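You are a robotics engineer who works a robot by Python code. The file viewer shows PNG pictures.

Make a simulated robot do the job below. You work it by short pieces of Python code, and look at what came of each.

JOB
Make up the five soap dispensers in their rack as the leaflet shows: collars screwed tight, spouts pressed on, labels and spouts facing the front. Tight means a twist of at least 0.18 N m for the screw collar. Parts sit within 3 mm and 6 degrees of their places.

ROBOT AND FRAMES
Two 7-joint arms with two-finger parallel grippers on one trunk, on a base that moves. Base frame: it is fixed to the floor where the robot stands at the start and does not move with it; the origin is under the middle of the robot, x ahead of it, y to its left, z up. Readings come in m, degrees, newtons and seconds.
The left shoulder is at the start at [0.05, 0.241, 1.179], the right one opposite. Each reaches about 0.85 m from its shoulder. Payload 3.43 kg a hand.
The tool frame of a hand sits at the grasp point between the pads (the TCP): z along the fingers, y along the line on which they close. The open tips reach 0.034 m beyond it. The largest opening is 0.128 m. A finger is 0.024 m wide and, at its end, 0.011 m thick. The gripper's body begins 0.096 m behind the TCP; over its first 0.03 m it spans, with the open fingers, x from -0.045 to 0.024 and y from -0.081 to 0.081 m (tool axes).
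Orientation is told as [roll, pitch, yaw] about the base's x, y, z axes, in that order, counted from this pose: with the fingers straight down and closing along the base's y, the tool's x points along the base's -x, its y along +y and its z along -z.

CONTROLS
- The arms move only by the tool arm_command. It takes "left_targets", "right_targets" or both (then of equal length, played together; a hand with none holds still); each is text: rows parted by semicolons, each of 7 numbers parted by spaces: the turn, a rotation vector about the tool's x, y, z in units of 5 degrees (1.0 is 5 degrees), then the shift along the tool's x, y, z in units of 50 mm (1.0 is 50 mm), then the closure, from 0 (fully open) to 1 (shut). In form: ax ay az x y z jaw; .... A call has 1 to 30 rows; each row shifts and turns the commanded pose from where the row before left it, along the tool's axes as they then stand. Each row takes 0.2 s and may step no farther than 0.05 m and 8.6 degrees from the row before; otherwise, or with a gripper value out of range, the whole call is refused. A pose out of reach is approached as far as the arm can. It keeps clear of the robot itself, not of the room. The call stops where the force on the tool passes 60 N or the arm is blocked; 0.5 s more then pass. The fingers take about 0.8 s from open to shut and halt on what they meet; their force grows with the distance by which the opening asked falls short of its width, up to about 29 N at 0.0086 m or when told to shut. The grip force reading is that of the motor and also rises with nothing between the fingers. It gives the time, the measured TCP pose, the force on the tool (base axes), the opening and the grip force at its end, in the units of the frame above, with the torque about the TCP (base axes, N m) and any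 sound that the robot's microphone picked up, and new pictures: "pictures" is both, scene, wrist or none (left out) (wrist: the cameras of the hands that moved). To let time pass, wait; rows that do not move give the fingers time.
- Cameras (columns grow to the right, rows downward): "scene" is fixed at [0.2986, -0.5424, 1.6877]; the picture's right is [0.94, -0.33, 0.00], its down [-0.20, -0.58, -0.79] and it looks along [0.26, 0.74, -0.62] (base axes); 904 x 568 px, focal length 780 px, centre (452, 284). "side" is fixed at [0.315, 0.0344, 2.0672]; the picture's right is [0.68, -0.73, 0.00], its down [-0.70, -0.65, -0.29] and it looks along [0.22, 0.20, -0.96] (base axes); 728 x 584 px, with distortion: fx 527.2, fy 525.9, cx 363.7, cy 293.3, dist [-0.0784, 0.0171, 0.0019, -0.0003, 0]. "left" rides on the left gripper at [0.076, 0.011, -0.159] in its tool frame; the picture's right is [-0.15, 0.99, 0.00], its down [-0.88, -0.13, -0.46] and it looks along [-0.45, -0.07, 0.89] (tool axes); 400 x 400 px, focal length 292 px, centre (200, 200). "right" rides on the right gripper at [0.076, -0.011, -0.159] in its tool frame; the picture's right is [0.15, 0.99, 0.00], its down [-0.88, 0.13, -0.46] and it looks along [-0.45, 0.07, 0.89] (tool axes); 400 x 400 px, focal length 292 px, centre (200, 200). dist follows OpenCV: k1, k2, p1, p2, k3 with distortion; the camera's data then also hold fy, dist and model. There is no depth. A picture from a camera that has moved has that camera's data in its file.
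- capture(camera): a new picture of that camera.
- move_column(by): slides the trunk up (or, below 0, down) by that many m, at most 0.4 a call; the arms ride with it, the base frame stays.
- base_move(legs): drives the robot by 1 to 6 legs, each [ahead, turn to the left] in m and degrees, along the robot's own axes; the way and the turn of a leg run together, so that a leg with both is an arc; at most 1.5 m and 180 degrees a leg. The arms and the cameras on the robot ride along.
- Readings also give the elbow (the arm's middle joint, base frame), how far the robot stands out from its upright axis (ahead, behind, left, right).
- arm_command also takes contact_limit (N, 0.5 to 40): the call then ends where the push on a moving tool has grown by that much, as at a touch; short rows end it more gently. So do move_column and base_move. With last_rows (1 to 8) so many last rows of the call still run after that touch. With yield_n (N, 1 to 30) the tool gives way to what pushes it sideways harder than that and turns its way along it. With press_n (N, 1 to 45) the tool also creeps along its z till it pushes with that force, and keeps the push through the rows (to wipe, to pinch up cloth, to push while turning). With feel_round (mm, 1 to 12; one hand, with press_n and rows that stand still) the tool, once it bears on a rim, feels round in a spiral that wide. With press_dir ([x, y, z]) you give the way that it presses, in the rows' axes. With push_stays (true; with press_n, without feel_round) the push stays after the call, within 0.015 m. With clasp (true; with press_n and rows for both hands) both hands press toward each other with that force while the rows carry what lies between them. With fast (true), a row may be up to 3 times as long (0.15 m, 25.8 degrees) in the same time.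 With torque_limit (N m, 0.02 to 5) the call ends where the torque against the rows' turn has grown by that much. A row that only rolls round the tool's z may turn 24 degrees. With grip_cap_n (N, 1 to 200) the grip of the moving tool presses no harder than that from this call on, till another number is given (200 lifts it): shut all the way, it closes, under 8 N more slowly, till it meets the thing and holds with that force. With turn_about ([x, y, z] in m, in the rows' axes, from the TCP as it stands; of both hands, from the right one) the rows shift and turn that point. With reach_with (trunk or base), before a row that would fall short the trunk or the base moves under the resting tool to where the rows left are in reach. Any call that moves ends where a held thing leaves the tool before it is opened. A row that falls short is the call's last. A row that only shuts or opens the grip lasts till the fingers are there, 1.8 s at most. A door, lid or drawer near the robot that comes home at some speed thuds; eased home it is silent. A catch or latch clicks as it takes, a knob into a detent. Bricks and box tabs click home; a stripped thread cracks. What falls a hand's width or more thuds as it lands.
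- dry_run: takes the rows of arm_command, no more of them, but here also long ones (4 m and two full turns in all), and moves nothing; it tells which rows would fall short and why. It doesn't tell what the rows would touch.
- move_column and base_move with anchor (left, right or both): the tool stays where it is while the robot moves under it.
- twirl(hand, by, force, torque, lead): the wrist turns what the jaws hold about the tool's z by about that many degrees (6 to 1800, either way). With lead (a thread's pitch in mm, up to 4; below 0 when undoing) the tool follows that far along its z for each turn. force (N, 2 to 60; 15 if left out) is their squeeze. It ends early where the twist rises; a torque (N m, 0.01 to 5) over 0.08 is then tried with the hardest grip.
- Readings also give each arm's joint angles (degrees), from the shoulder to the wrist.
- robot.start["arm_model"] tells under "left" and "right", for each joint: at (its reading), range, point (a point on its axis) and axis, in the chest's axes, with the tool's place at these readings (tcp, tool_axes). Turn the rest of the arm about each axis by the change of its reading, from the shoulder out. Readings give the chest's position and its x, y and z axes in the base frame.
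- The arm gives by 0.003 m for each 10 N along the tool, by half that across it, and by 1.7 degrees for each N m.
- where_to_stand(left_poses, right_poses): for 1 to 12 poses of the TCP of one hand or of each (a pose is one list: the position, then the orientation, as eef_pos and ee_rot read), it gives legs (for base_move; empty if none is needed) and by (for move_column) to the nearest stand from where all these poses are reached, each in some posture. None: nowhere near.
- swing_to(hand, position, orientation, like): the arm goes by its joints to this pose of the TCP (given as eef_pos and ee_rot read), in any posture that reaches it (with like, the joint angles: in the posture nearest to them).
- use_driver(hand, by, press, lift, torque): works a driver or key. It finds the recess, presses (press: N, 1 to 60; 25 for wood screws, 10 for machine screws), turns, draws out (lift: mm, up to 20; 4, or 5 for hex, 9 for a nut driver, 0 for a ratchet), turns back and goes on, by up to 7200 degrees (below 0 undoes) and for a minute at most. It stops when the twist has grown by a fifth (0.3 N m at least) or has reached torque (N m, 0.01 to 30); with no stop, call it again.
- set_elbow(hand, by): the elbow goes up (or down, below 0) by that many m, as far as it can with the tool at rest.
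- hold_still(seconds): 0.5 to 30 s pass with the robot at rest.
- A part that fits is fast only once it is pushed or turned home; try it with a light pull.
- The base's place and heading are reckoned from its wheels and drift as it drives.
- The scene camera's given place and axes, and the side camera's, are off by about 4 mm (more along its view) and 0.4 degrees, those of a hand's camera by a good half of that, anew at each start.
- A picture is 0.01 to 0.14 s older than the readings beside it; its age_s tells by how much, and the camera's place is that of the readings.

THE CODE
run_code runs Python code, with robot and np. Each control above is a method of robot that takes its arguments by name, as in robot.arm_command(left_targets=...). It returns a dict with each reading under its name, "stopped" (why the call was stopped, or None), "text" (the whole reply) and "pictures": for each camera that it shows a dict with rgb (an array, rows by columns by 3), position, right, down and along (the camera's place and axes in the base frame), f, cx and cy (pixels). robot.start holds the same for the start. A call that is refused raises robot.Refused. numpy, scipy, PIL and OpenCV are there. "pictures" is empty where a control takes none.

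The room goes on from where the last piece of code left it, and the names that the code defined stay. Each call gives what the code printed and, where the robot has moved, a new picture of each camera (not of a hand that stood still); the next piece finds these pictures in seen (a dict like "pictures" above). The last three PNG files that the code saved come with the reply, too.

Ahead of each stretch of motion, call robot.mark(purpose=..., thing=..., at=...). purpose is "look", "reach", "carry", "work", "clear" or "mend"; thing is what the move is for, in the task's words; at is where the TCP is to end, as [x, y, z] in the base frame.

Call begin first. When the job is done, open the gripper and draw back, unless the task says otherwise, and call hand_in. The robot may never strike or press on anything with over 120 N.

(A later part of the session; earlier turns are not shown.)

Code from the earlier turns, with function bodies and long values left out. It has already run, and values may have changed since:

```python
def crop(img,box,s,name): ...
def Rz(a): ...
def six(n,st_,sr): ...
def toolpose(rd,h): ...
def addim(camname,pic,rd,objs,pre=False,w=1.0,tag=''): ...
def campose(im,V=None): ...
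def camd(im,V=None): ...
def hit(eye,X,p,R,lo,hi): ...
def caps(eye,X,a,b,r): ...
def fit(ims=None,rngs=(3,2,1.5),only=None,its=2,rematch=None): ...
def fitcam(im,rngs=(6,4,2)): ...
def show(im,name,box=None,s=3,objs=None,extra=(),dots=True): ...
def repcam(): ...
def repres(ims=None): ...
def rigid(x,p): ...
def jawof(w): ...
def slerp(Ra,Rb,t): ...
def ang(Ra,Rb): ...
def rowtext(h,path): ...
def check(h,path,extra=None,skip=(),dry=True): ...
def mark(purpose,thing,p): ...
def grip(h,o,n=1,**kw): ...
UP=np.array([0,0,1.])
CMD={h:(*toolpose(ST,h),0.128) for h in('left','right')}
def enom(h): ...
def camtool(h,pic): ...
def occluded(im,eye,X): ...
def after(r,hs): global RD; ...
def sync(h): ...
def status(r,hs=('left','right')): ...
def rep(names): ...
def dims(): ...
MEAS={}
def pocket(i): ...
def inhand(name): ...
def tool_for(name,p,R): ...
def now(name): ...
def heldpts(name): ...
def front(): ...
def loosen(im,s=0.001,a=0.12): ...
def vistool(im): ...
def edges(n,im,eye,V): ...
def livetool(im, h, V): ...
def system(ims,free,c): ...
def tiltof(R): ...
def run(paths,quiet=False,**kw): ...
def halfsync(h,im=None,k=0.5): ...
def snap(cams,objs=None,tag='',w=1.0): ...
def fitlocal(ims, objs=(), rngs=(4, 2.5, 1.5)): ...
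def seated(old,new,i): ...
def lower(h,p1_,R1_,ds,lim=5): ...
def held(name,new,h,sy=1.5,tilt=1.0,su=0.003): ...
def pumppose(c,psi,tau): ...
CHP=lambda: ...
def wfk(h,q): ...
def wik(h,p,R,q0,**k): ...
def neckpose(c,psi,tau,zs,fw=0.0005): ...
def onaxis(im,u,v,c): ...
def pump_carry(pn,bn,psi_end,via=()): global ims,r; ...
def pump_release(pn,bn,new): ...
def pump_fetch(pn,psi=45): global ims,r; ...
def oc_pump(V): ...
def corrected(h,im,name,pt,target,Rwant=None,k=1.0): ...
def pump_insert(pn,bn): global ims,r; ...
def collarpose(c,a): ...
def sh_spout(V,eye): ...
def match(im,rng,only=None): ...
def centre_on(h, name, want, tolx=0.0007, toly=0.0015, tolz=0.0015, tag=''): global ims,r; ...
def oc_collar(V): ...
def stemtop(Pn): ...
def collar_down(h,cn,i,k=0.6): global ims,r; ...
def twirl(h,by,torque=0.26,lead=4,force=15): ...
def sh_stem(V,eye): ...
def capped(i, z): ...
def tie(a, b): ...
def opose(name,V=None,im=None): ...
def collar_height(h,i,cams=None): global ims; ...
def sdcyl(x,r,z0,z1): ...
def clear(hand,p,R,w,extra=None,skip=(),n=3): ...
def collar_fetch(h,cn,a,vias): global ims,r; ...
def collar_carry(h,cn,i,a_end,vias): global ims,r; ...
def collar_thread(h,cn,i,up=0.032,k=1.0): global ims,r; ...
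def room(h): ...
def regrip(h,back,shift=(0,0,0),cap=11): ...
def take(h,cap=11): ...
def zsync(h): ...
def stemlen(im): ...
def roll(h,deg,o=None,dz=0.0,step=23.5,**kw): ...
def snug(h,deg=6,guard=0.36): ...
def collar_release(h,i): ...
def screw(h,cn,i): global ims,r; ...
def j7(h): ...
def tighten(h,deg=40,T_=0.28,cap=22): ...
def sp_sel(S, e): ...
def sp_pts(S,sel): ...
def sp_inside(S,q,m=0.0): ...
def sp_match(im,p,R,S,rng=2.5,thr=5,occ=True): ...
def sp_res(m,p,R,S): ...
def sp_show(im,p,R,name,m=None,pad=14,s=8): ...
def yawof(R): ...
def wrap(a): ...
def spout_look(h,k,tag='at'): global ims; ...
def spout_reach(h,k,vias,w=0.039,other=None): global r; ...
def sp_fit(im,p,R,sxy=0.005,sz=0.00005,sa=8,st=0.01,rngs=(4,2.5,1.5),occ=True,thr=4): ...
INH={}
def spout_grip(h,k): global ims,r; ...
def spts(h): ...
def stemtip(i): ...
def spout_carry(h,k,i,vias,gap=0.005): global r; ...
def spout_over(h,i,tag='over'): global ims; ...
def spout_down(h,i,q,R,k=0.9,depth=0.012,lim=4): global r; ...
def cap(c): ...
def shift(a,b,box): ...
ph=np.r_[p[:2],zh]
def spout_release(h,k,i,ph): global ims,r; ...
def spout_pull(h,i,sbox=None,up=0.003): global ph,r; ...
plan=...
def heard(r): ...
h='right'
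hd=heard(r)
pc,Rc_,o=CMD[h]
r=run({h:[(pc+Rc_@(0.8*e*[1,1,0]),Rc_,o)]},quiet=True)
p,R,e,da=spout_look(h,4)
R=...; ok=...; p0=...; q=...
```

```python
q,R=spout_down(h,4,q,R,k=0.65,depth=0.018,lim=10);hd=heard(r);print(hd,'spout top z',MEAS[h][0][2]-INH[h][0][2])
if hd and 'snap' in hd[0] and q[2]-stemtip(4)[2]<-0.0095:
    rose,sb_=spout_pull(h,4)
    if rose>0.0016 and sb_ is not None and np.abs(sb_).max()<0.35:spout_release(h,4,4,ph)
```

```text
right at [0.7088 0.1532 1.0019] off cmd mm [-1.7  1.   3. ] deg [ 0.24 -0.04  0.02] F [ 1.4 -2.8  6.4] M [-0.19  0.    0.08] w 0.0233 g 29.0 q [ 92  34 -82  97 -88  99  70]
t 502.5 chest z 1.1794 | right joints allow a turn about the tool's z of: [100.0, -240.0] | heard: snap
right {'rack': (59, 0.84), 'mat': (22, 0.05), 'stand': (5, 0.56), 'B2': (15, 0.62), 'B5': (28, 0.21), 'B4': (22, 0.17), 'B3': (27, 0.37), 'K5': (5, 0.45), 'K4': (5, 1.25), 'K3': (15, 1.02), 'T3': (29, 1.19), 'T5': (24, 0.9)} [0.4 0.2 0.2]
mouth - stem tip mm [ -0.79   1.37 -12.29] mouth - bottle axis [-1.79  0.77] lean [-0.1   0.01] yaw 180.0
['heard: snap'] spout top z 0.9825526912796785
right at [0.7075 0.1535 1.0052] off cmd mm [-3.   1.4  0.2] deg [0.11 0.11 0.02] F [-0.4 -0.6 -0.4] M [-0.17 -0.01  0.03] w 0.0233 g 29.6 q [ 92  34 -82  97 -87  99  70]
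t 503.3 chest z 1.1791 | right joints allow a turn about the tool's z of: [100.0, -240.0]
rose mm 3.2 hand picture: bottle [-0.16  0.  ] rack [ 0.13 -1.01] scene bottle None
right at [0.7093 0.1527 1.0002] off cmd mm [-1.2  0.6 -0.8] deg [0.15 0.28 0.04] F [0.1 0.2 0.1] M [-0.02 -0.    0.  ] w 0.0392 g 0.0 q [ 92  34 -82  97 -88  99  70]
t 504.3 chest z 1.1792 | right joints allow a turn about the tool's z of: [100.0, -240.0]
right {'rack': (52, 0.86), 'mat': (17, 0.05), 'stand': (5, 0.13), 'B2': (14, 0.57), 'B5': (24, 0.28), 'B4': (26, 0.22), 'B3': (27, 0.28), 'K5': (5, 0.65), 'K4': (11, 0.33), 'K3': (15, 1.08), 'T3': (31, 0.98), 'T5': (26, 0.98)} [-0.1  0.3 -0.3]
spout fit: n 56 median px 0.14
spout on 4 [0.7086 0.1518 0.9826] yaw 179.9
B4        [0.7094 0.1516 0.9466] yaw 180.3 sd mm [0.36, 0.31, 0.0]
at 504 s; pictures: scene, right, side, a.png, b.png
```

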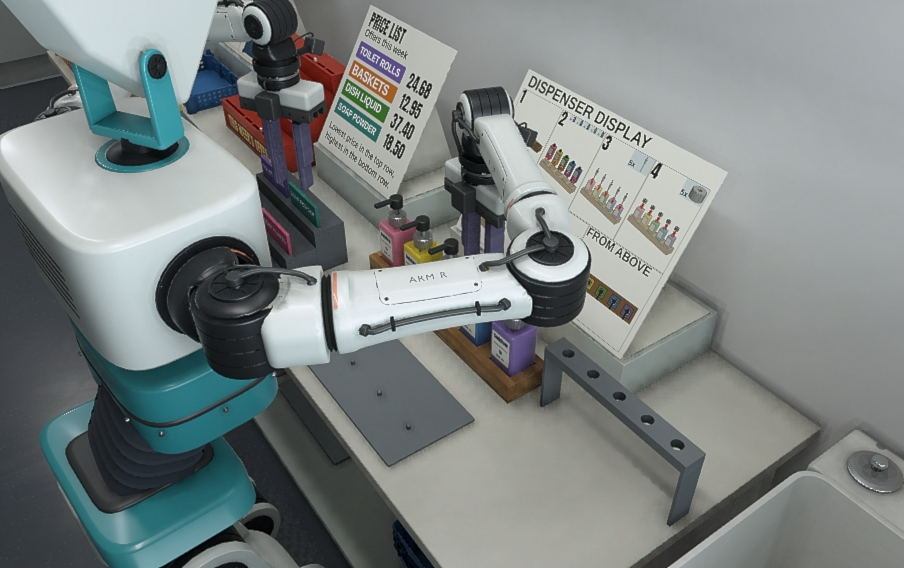

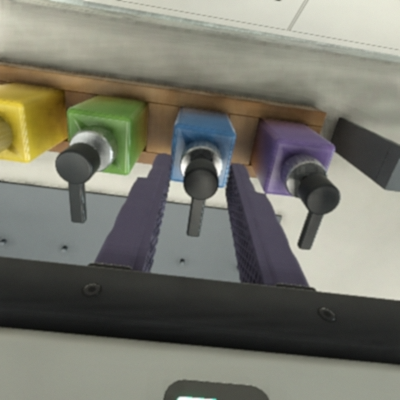

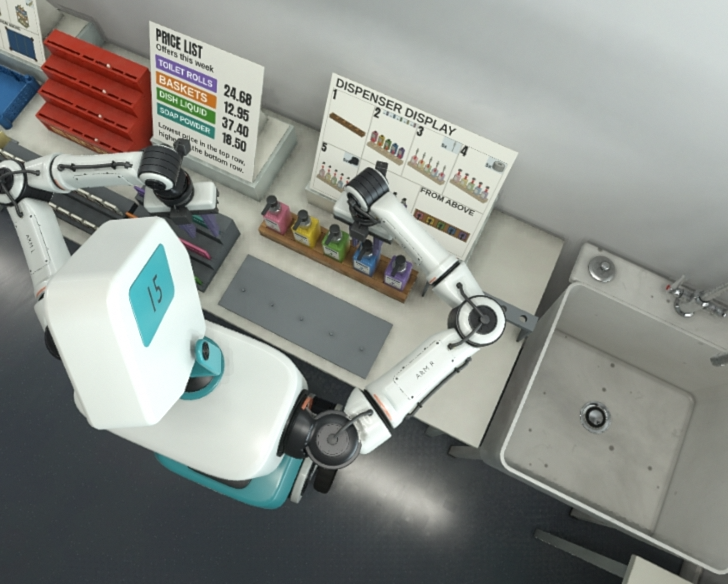

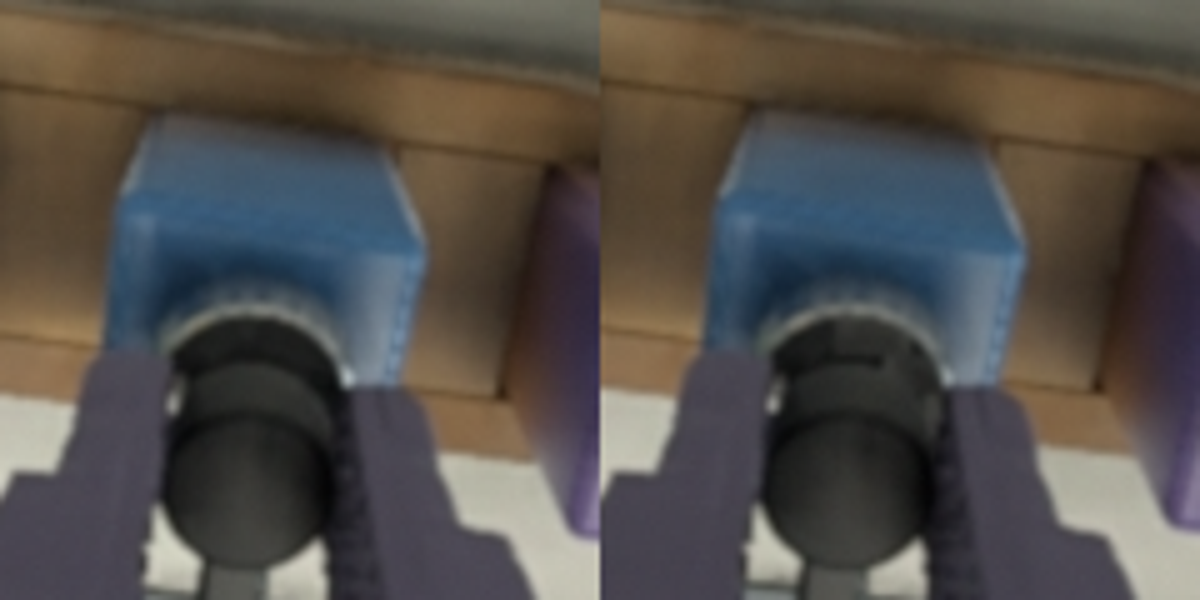

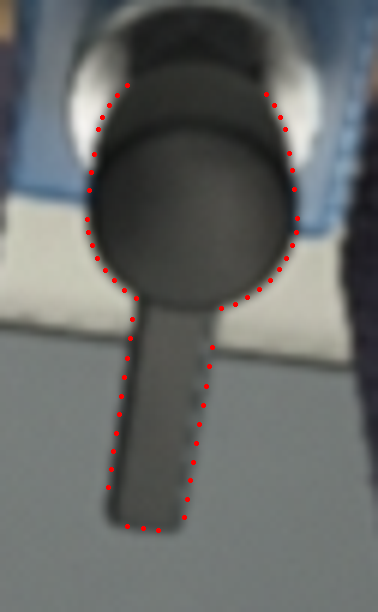

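```python
p0,R0r,o=CMD['right'];end=np.array([0.555,-0.02,1.05])
pathR=plan('right',[(p0+UP*0.05,R0r,None),(np.array([0.63,0.11,1.06]),R0r,None),(end,Rz(-15)@R0r,0.08)],blend=[0.02,0.06])
if check('right',pathR):
    pl,Rl,ol=CMD['left'];mark('clear','dispensers',end)
    r=run({'right':pathR,'left':[(pl,Rl,ol)]*(len(pathR)-3)+[(pl,Rl,0.08)]*3})
    ims=snap(['side','scene'],tag='final');fitlocal(ims,['rack','B1','B2','B3','B4','B5']);rep(['rack','B1','B2','B3','B4','B5'])
    for i in range(1,6):
        p,R,m=sp_fit(ims[0],*opose('T%d'%i),occ=False,rngs=(2,1.5));print(i,'spout - pocket mm',((p-pocket(i-1))*1e3)[:2].round(1),'yaw %.1f'%yawof(R),'bottle - pocket mm',((opose('B%d'%i)[0]-pocket(i-1))*1e3)[:2].round(1))
    crop(ims[0]['pic']['rgb'],(240,170,440,320),6,'a.png');crop(ims[1]['pic']['rgb'],(350,170,660,420),4,'b.png')
```

```text
right 9 rows; nearest: [(0.0077, 'T4', 0), (0.0173, 'S4', 0), (0.0331, 'K4', 0), (0.0381, 'B4', 0)]
every row is in reach
right at [ 0.5508 -0.0174  1.0499] off cmd mm [-4.2  2.6 -0.1] deg [0.26 0.41 0.25] F [ 0.6 -0.6  0.2] M [ 0.02 -0.01  0.  ] w 0.08 g 0.1 q [102  76 -77 135 -70 105  82]
left at [0.5606 0.4703 1.0614] off cmd mm [0.6 0.3 1.4] deg [-0.27  0.13 -0.04] F [-0.2 -1.   0.4] M [ 0.01 -0.   -0.01] w 0.0797 g 0.0 q [ 101   50  -78  122  108 -103  -81]
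t 506.7 chest z 1.1761 | left joints allow a turn about the tool's z of: [90.0, -260.0] | right joints allow a turn about the tool's z of: [90.0, -250.0]
side {'rack': (90, 0.37), 'B1': (51, 0.23), 'B2': (52, 0.22), 'B5': (27, 0.42), 'B4': (53, 0.21), 'B3': (51, 0.17)} 
scene {'rack': (44, 0.18), 'B1': (34, 0.16), 'B2': (27, 0.19)} 
rack      [0.7075 0.2326 0.8555] yaw 0.2 sd mm [0.65, 1.24, 1.26] 
B1        [0.7084 0.3977 0.9466] yaw 179.2 sd mm [0.31, 0.59, 0.0] 
B2        [0.7083 0.3158 0.9466] yaw 179.8 sd mm [0.32, 0.52, 0.0] 
B3        [0.7089 0.2343 0.9466] yaw 180.1 sd mm [0.49, 0.48, 0.0] 
B4        [0.7087 0.152  0.9466] yaw 179.5 sd mm [0.48, 0.43, 0.0] 
B5        [0.709  0.0697 0.9466] yaw 180.4 sd mm [0.75, 0.57, 0.0] 
spout fit: n 63 median px 0.15
1 spout - pocket mm [1.6 1.1] yaw -179.6 bottle - pocket mm [1.5 1. ]
spout fit: n 63 median px 0.20
2 spout - pocket mm [1.9 1.5] yaw -179.4 bottle - pocket mm [1.1 1.2]
spout fit: n 64 median px 0.10
3 spout - pocket mm [2.1 1.8] yaw -180.0 bottle - pocket mm [1.4 1.8]
spout fit: n 64 median px 0.11
4 spout - pocket mm [1.5 2. ] yaw 178.9 bottle - pocket mm [1.  1.5]
spout fit: n 62 median px 0.11
5 spout - pocket mm [1.  1.1] yaw 179.6 bottle - pocket mm [1.  1.3]
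at 507 s; pictures: scene, right, left, side, a.png, b.png
```

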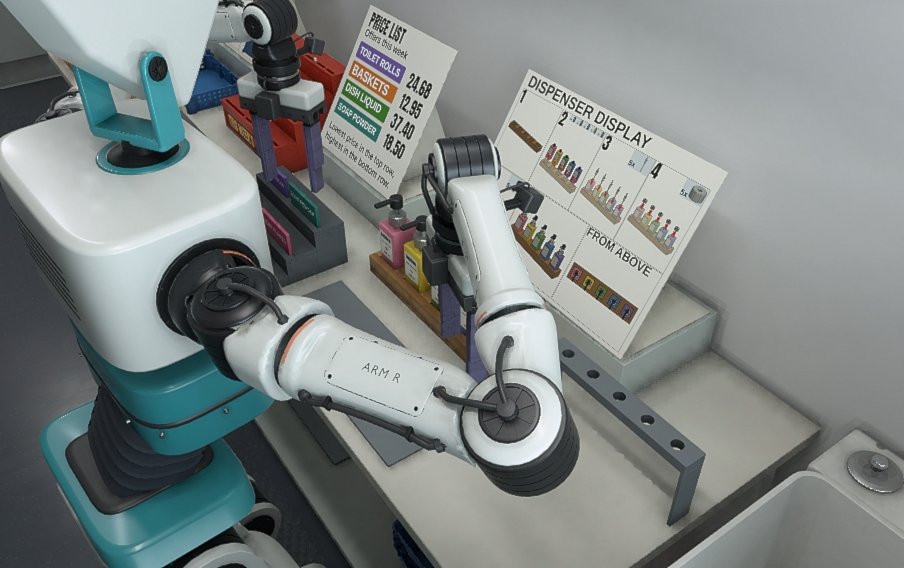

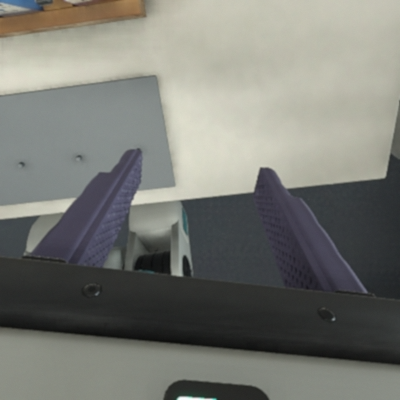

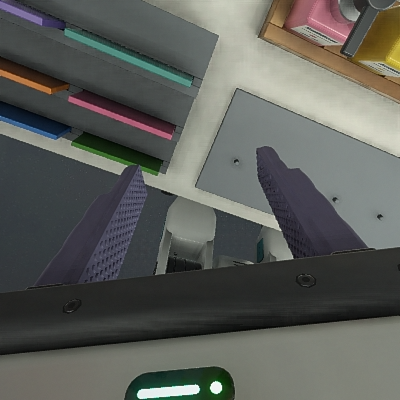

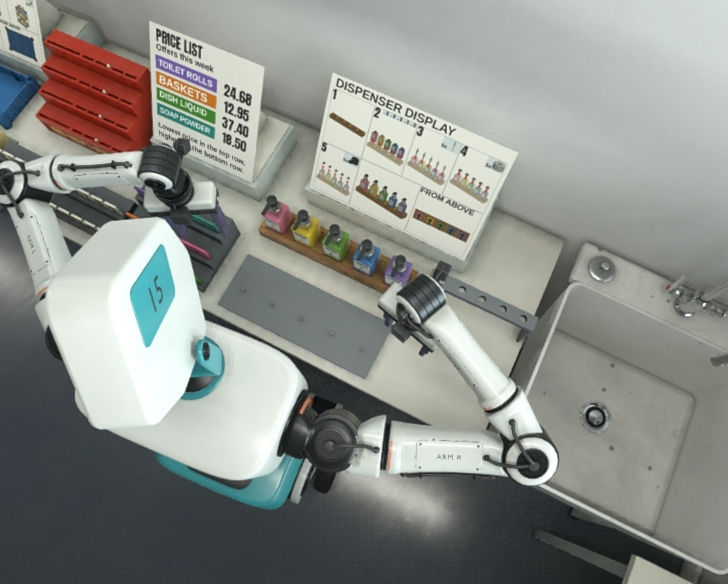

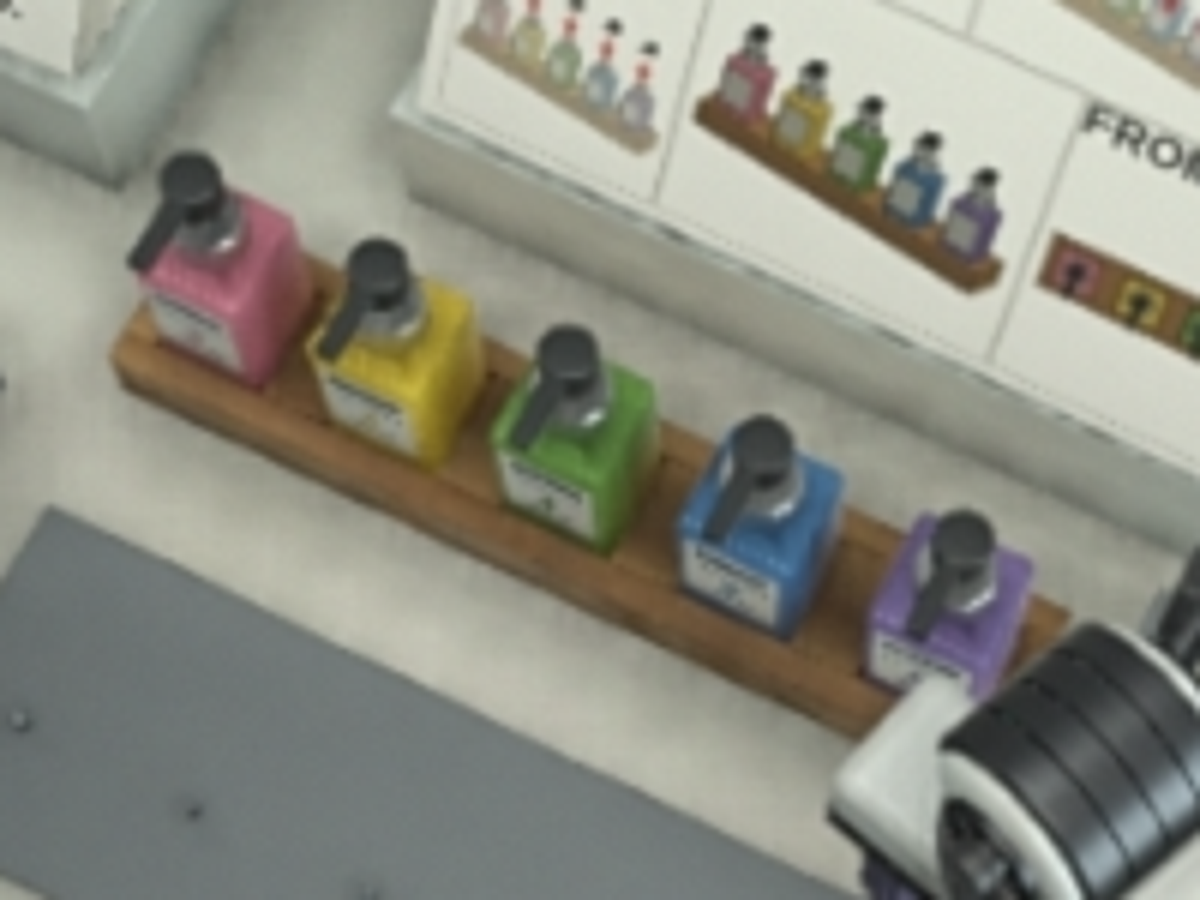

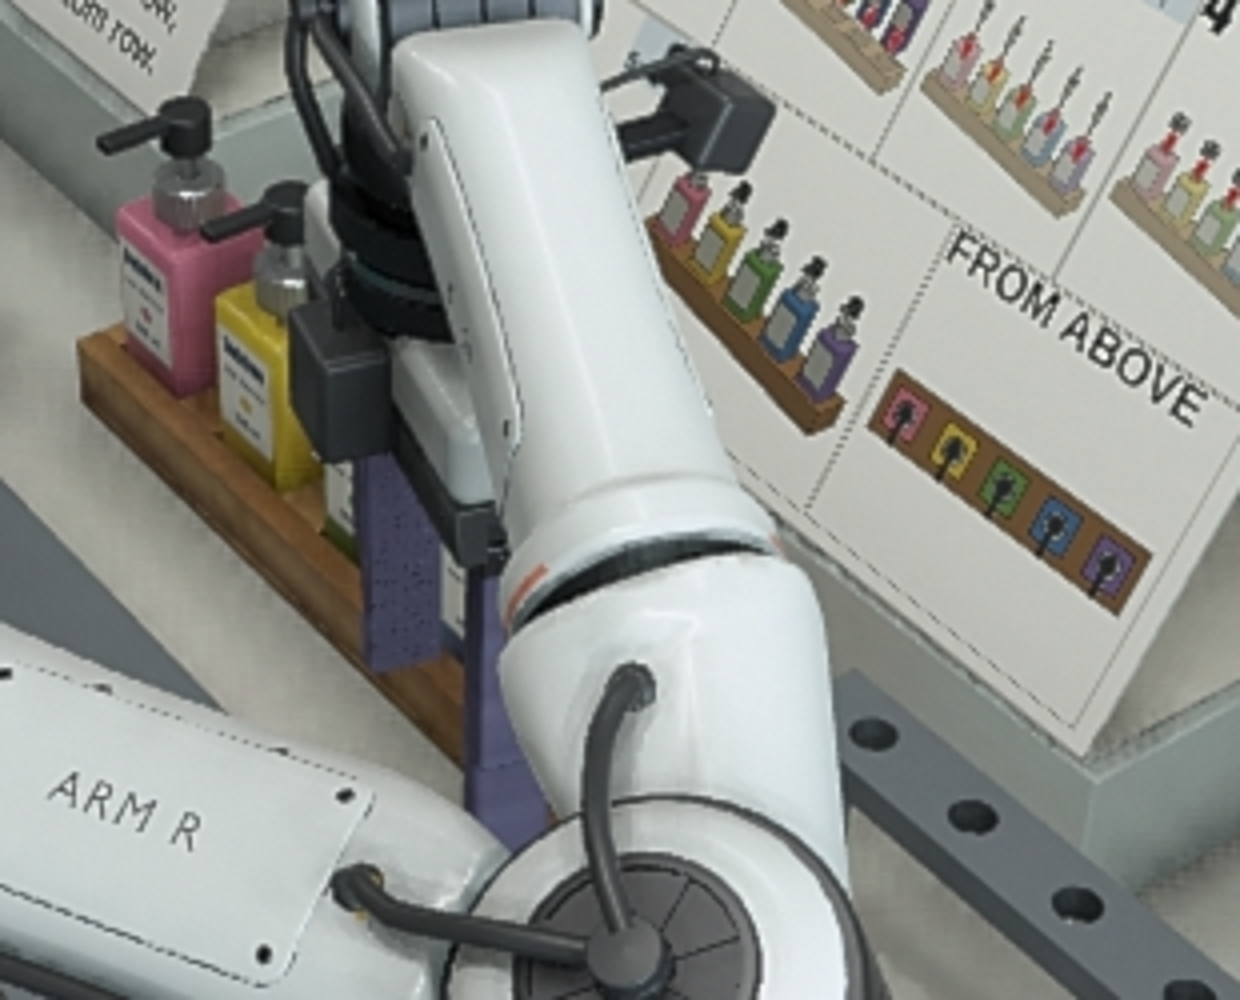

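Request:
hand_in()

```text
Handed in.
```

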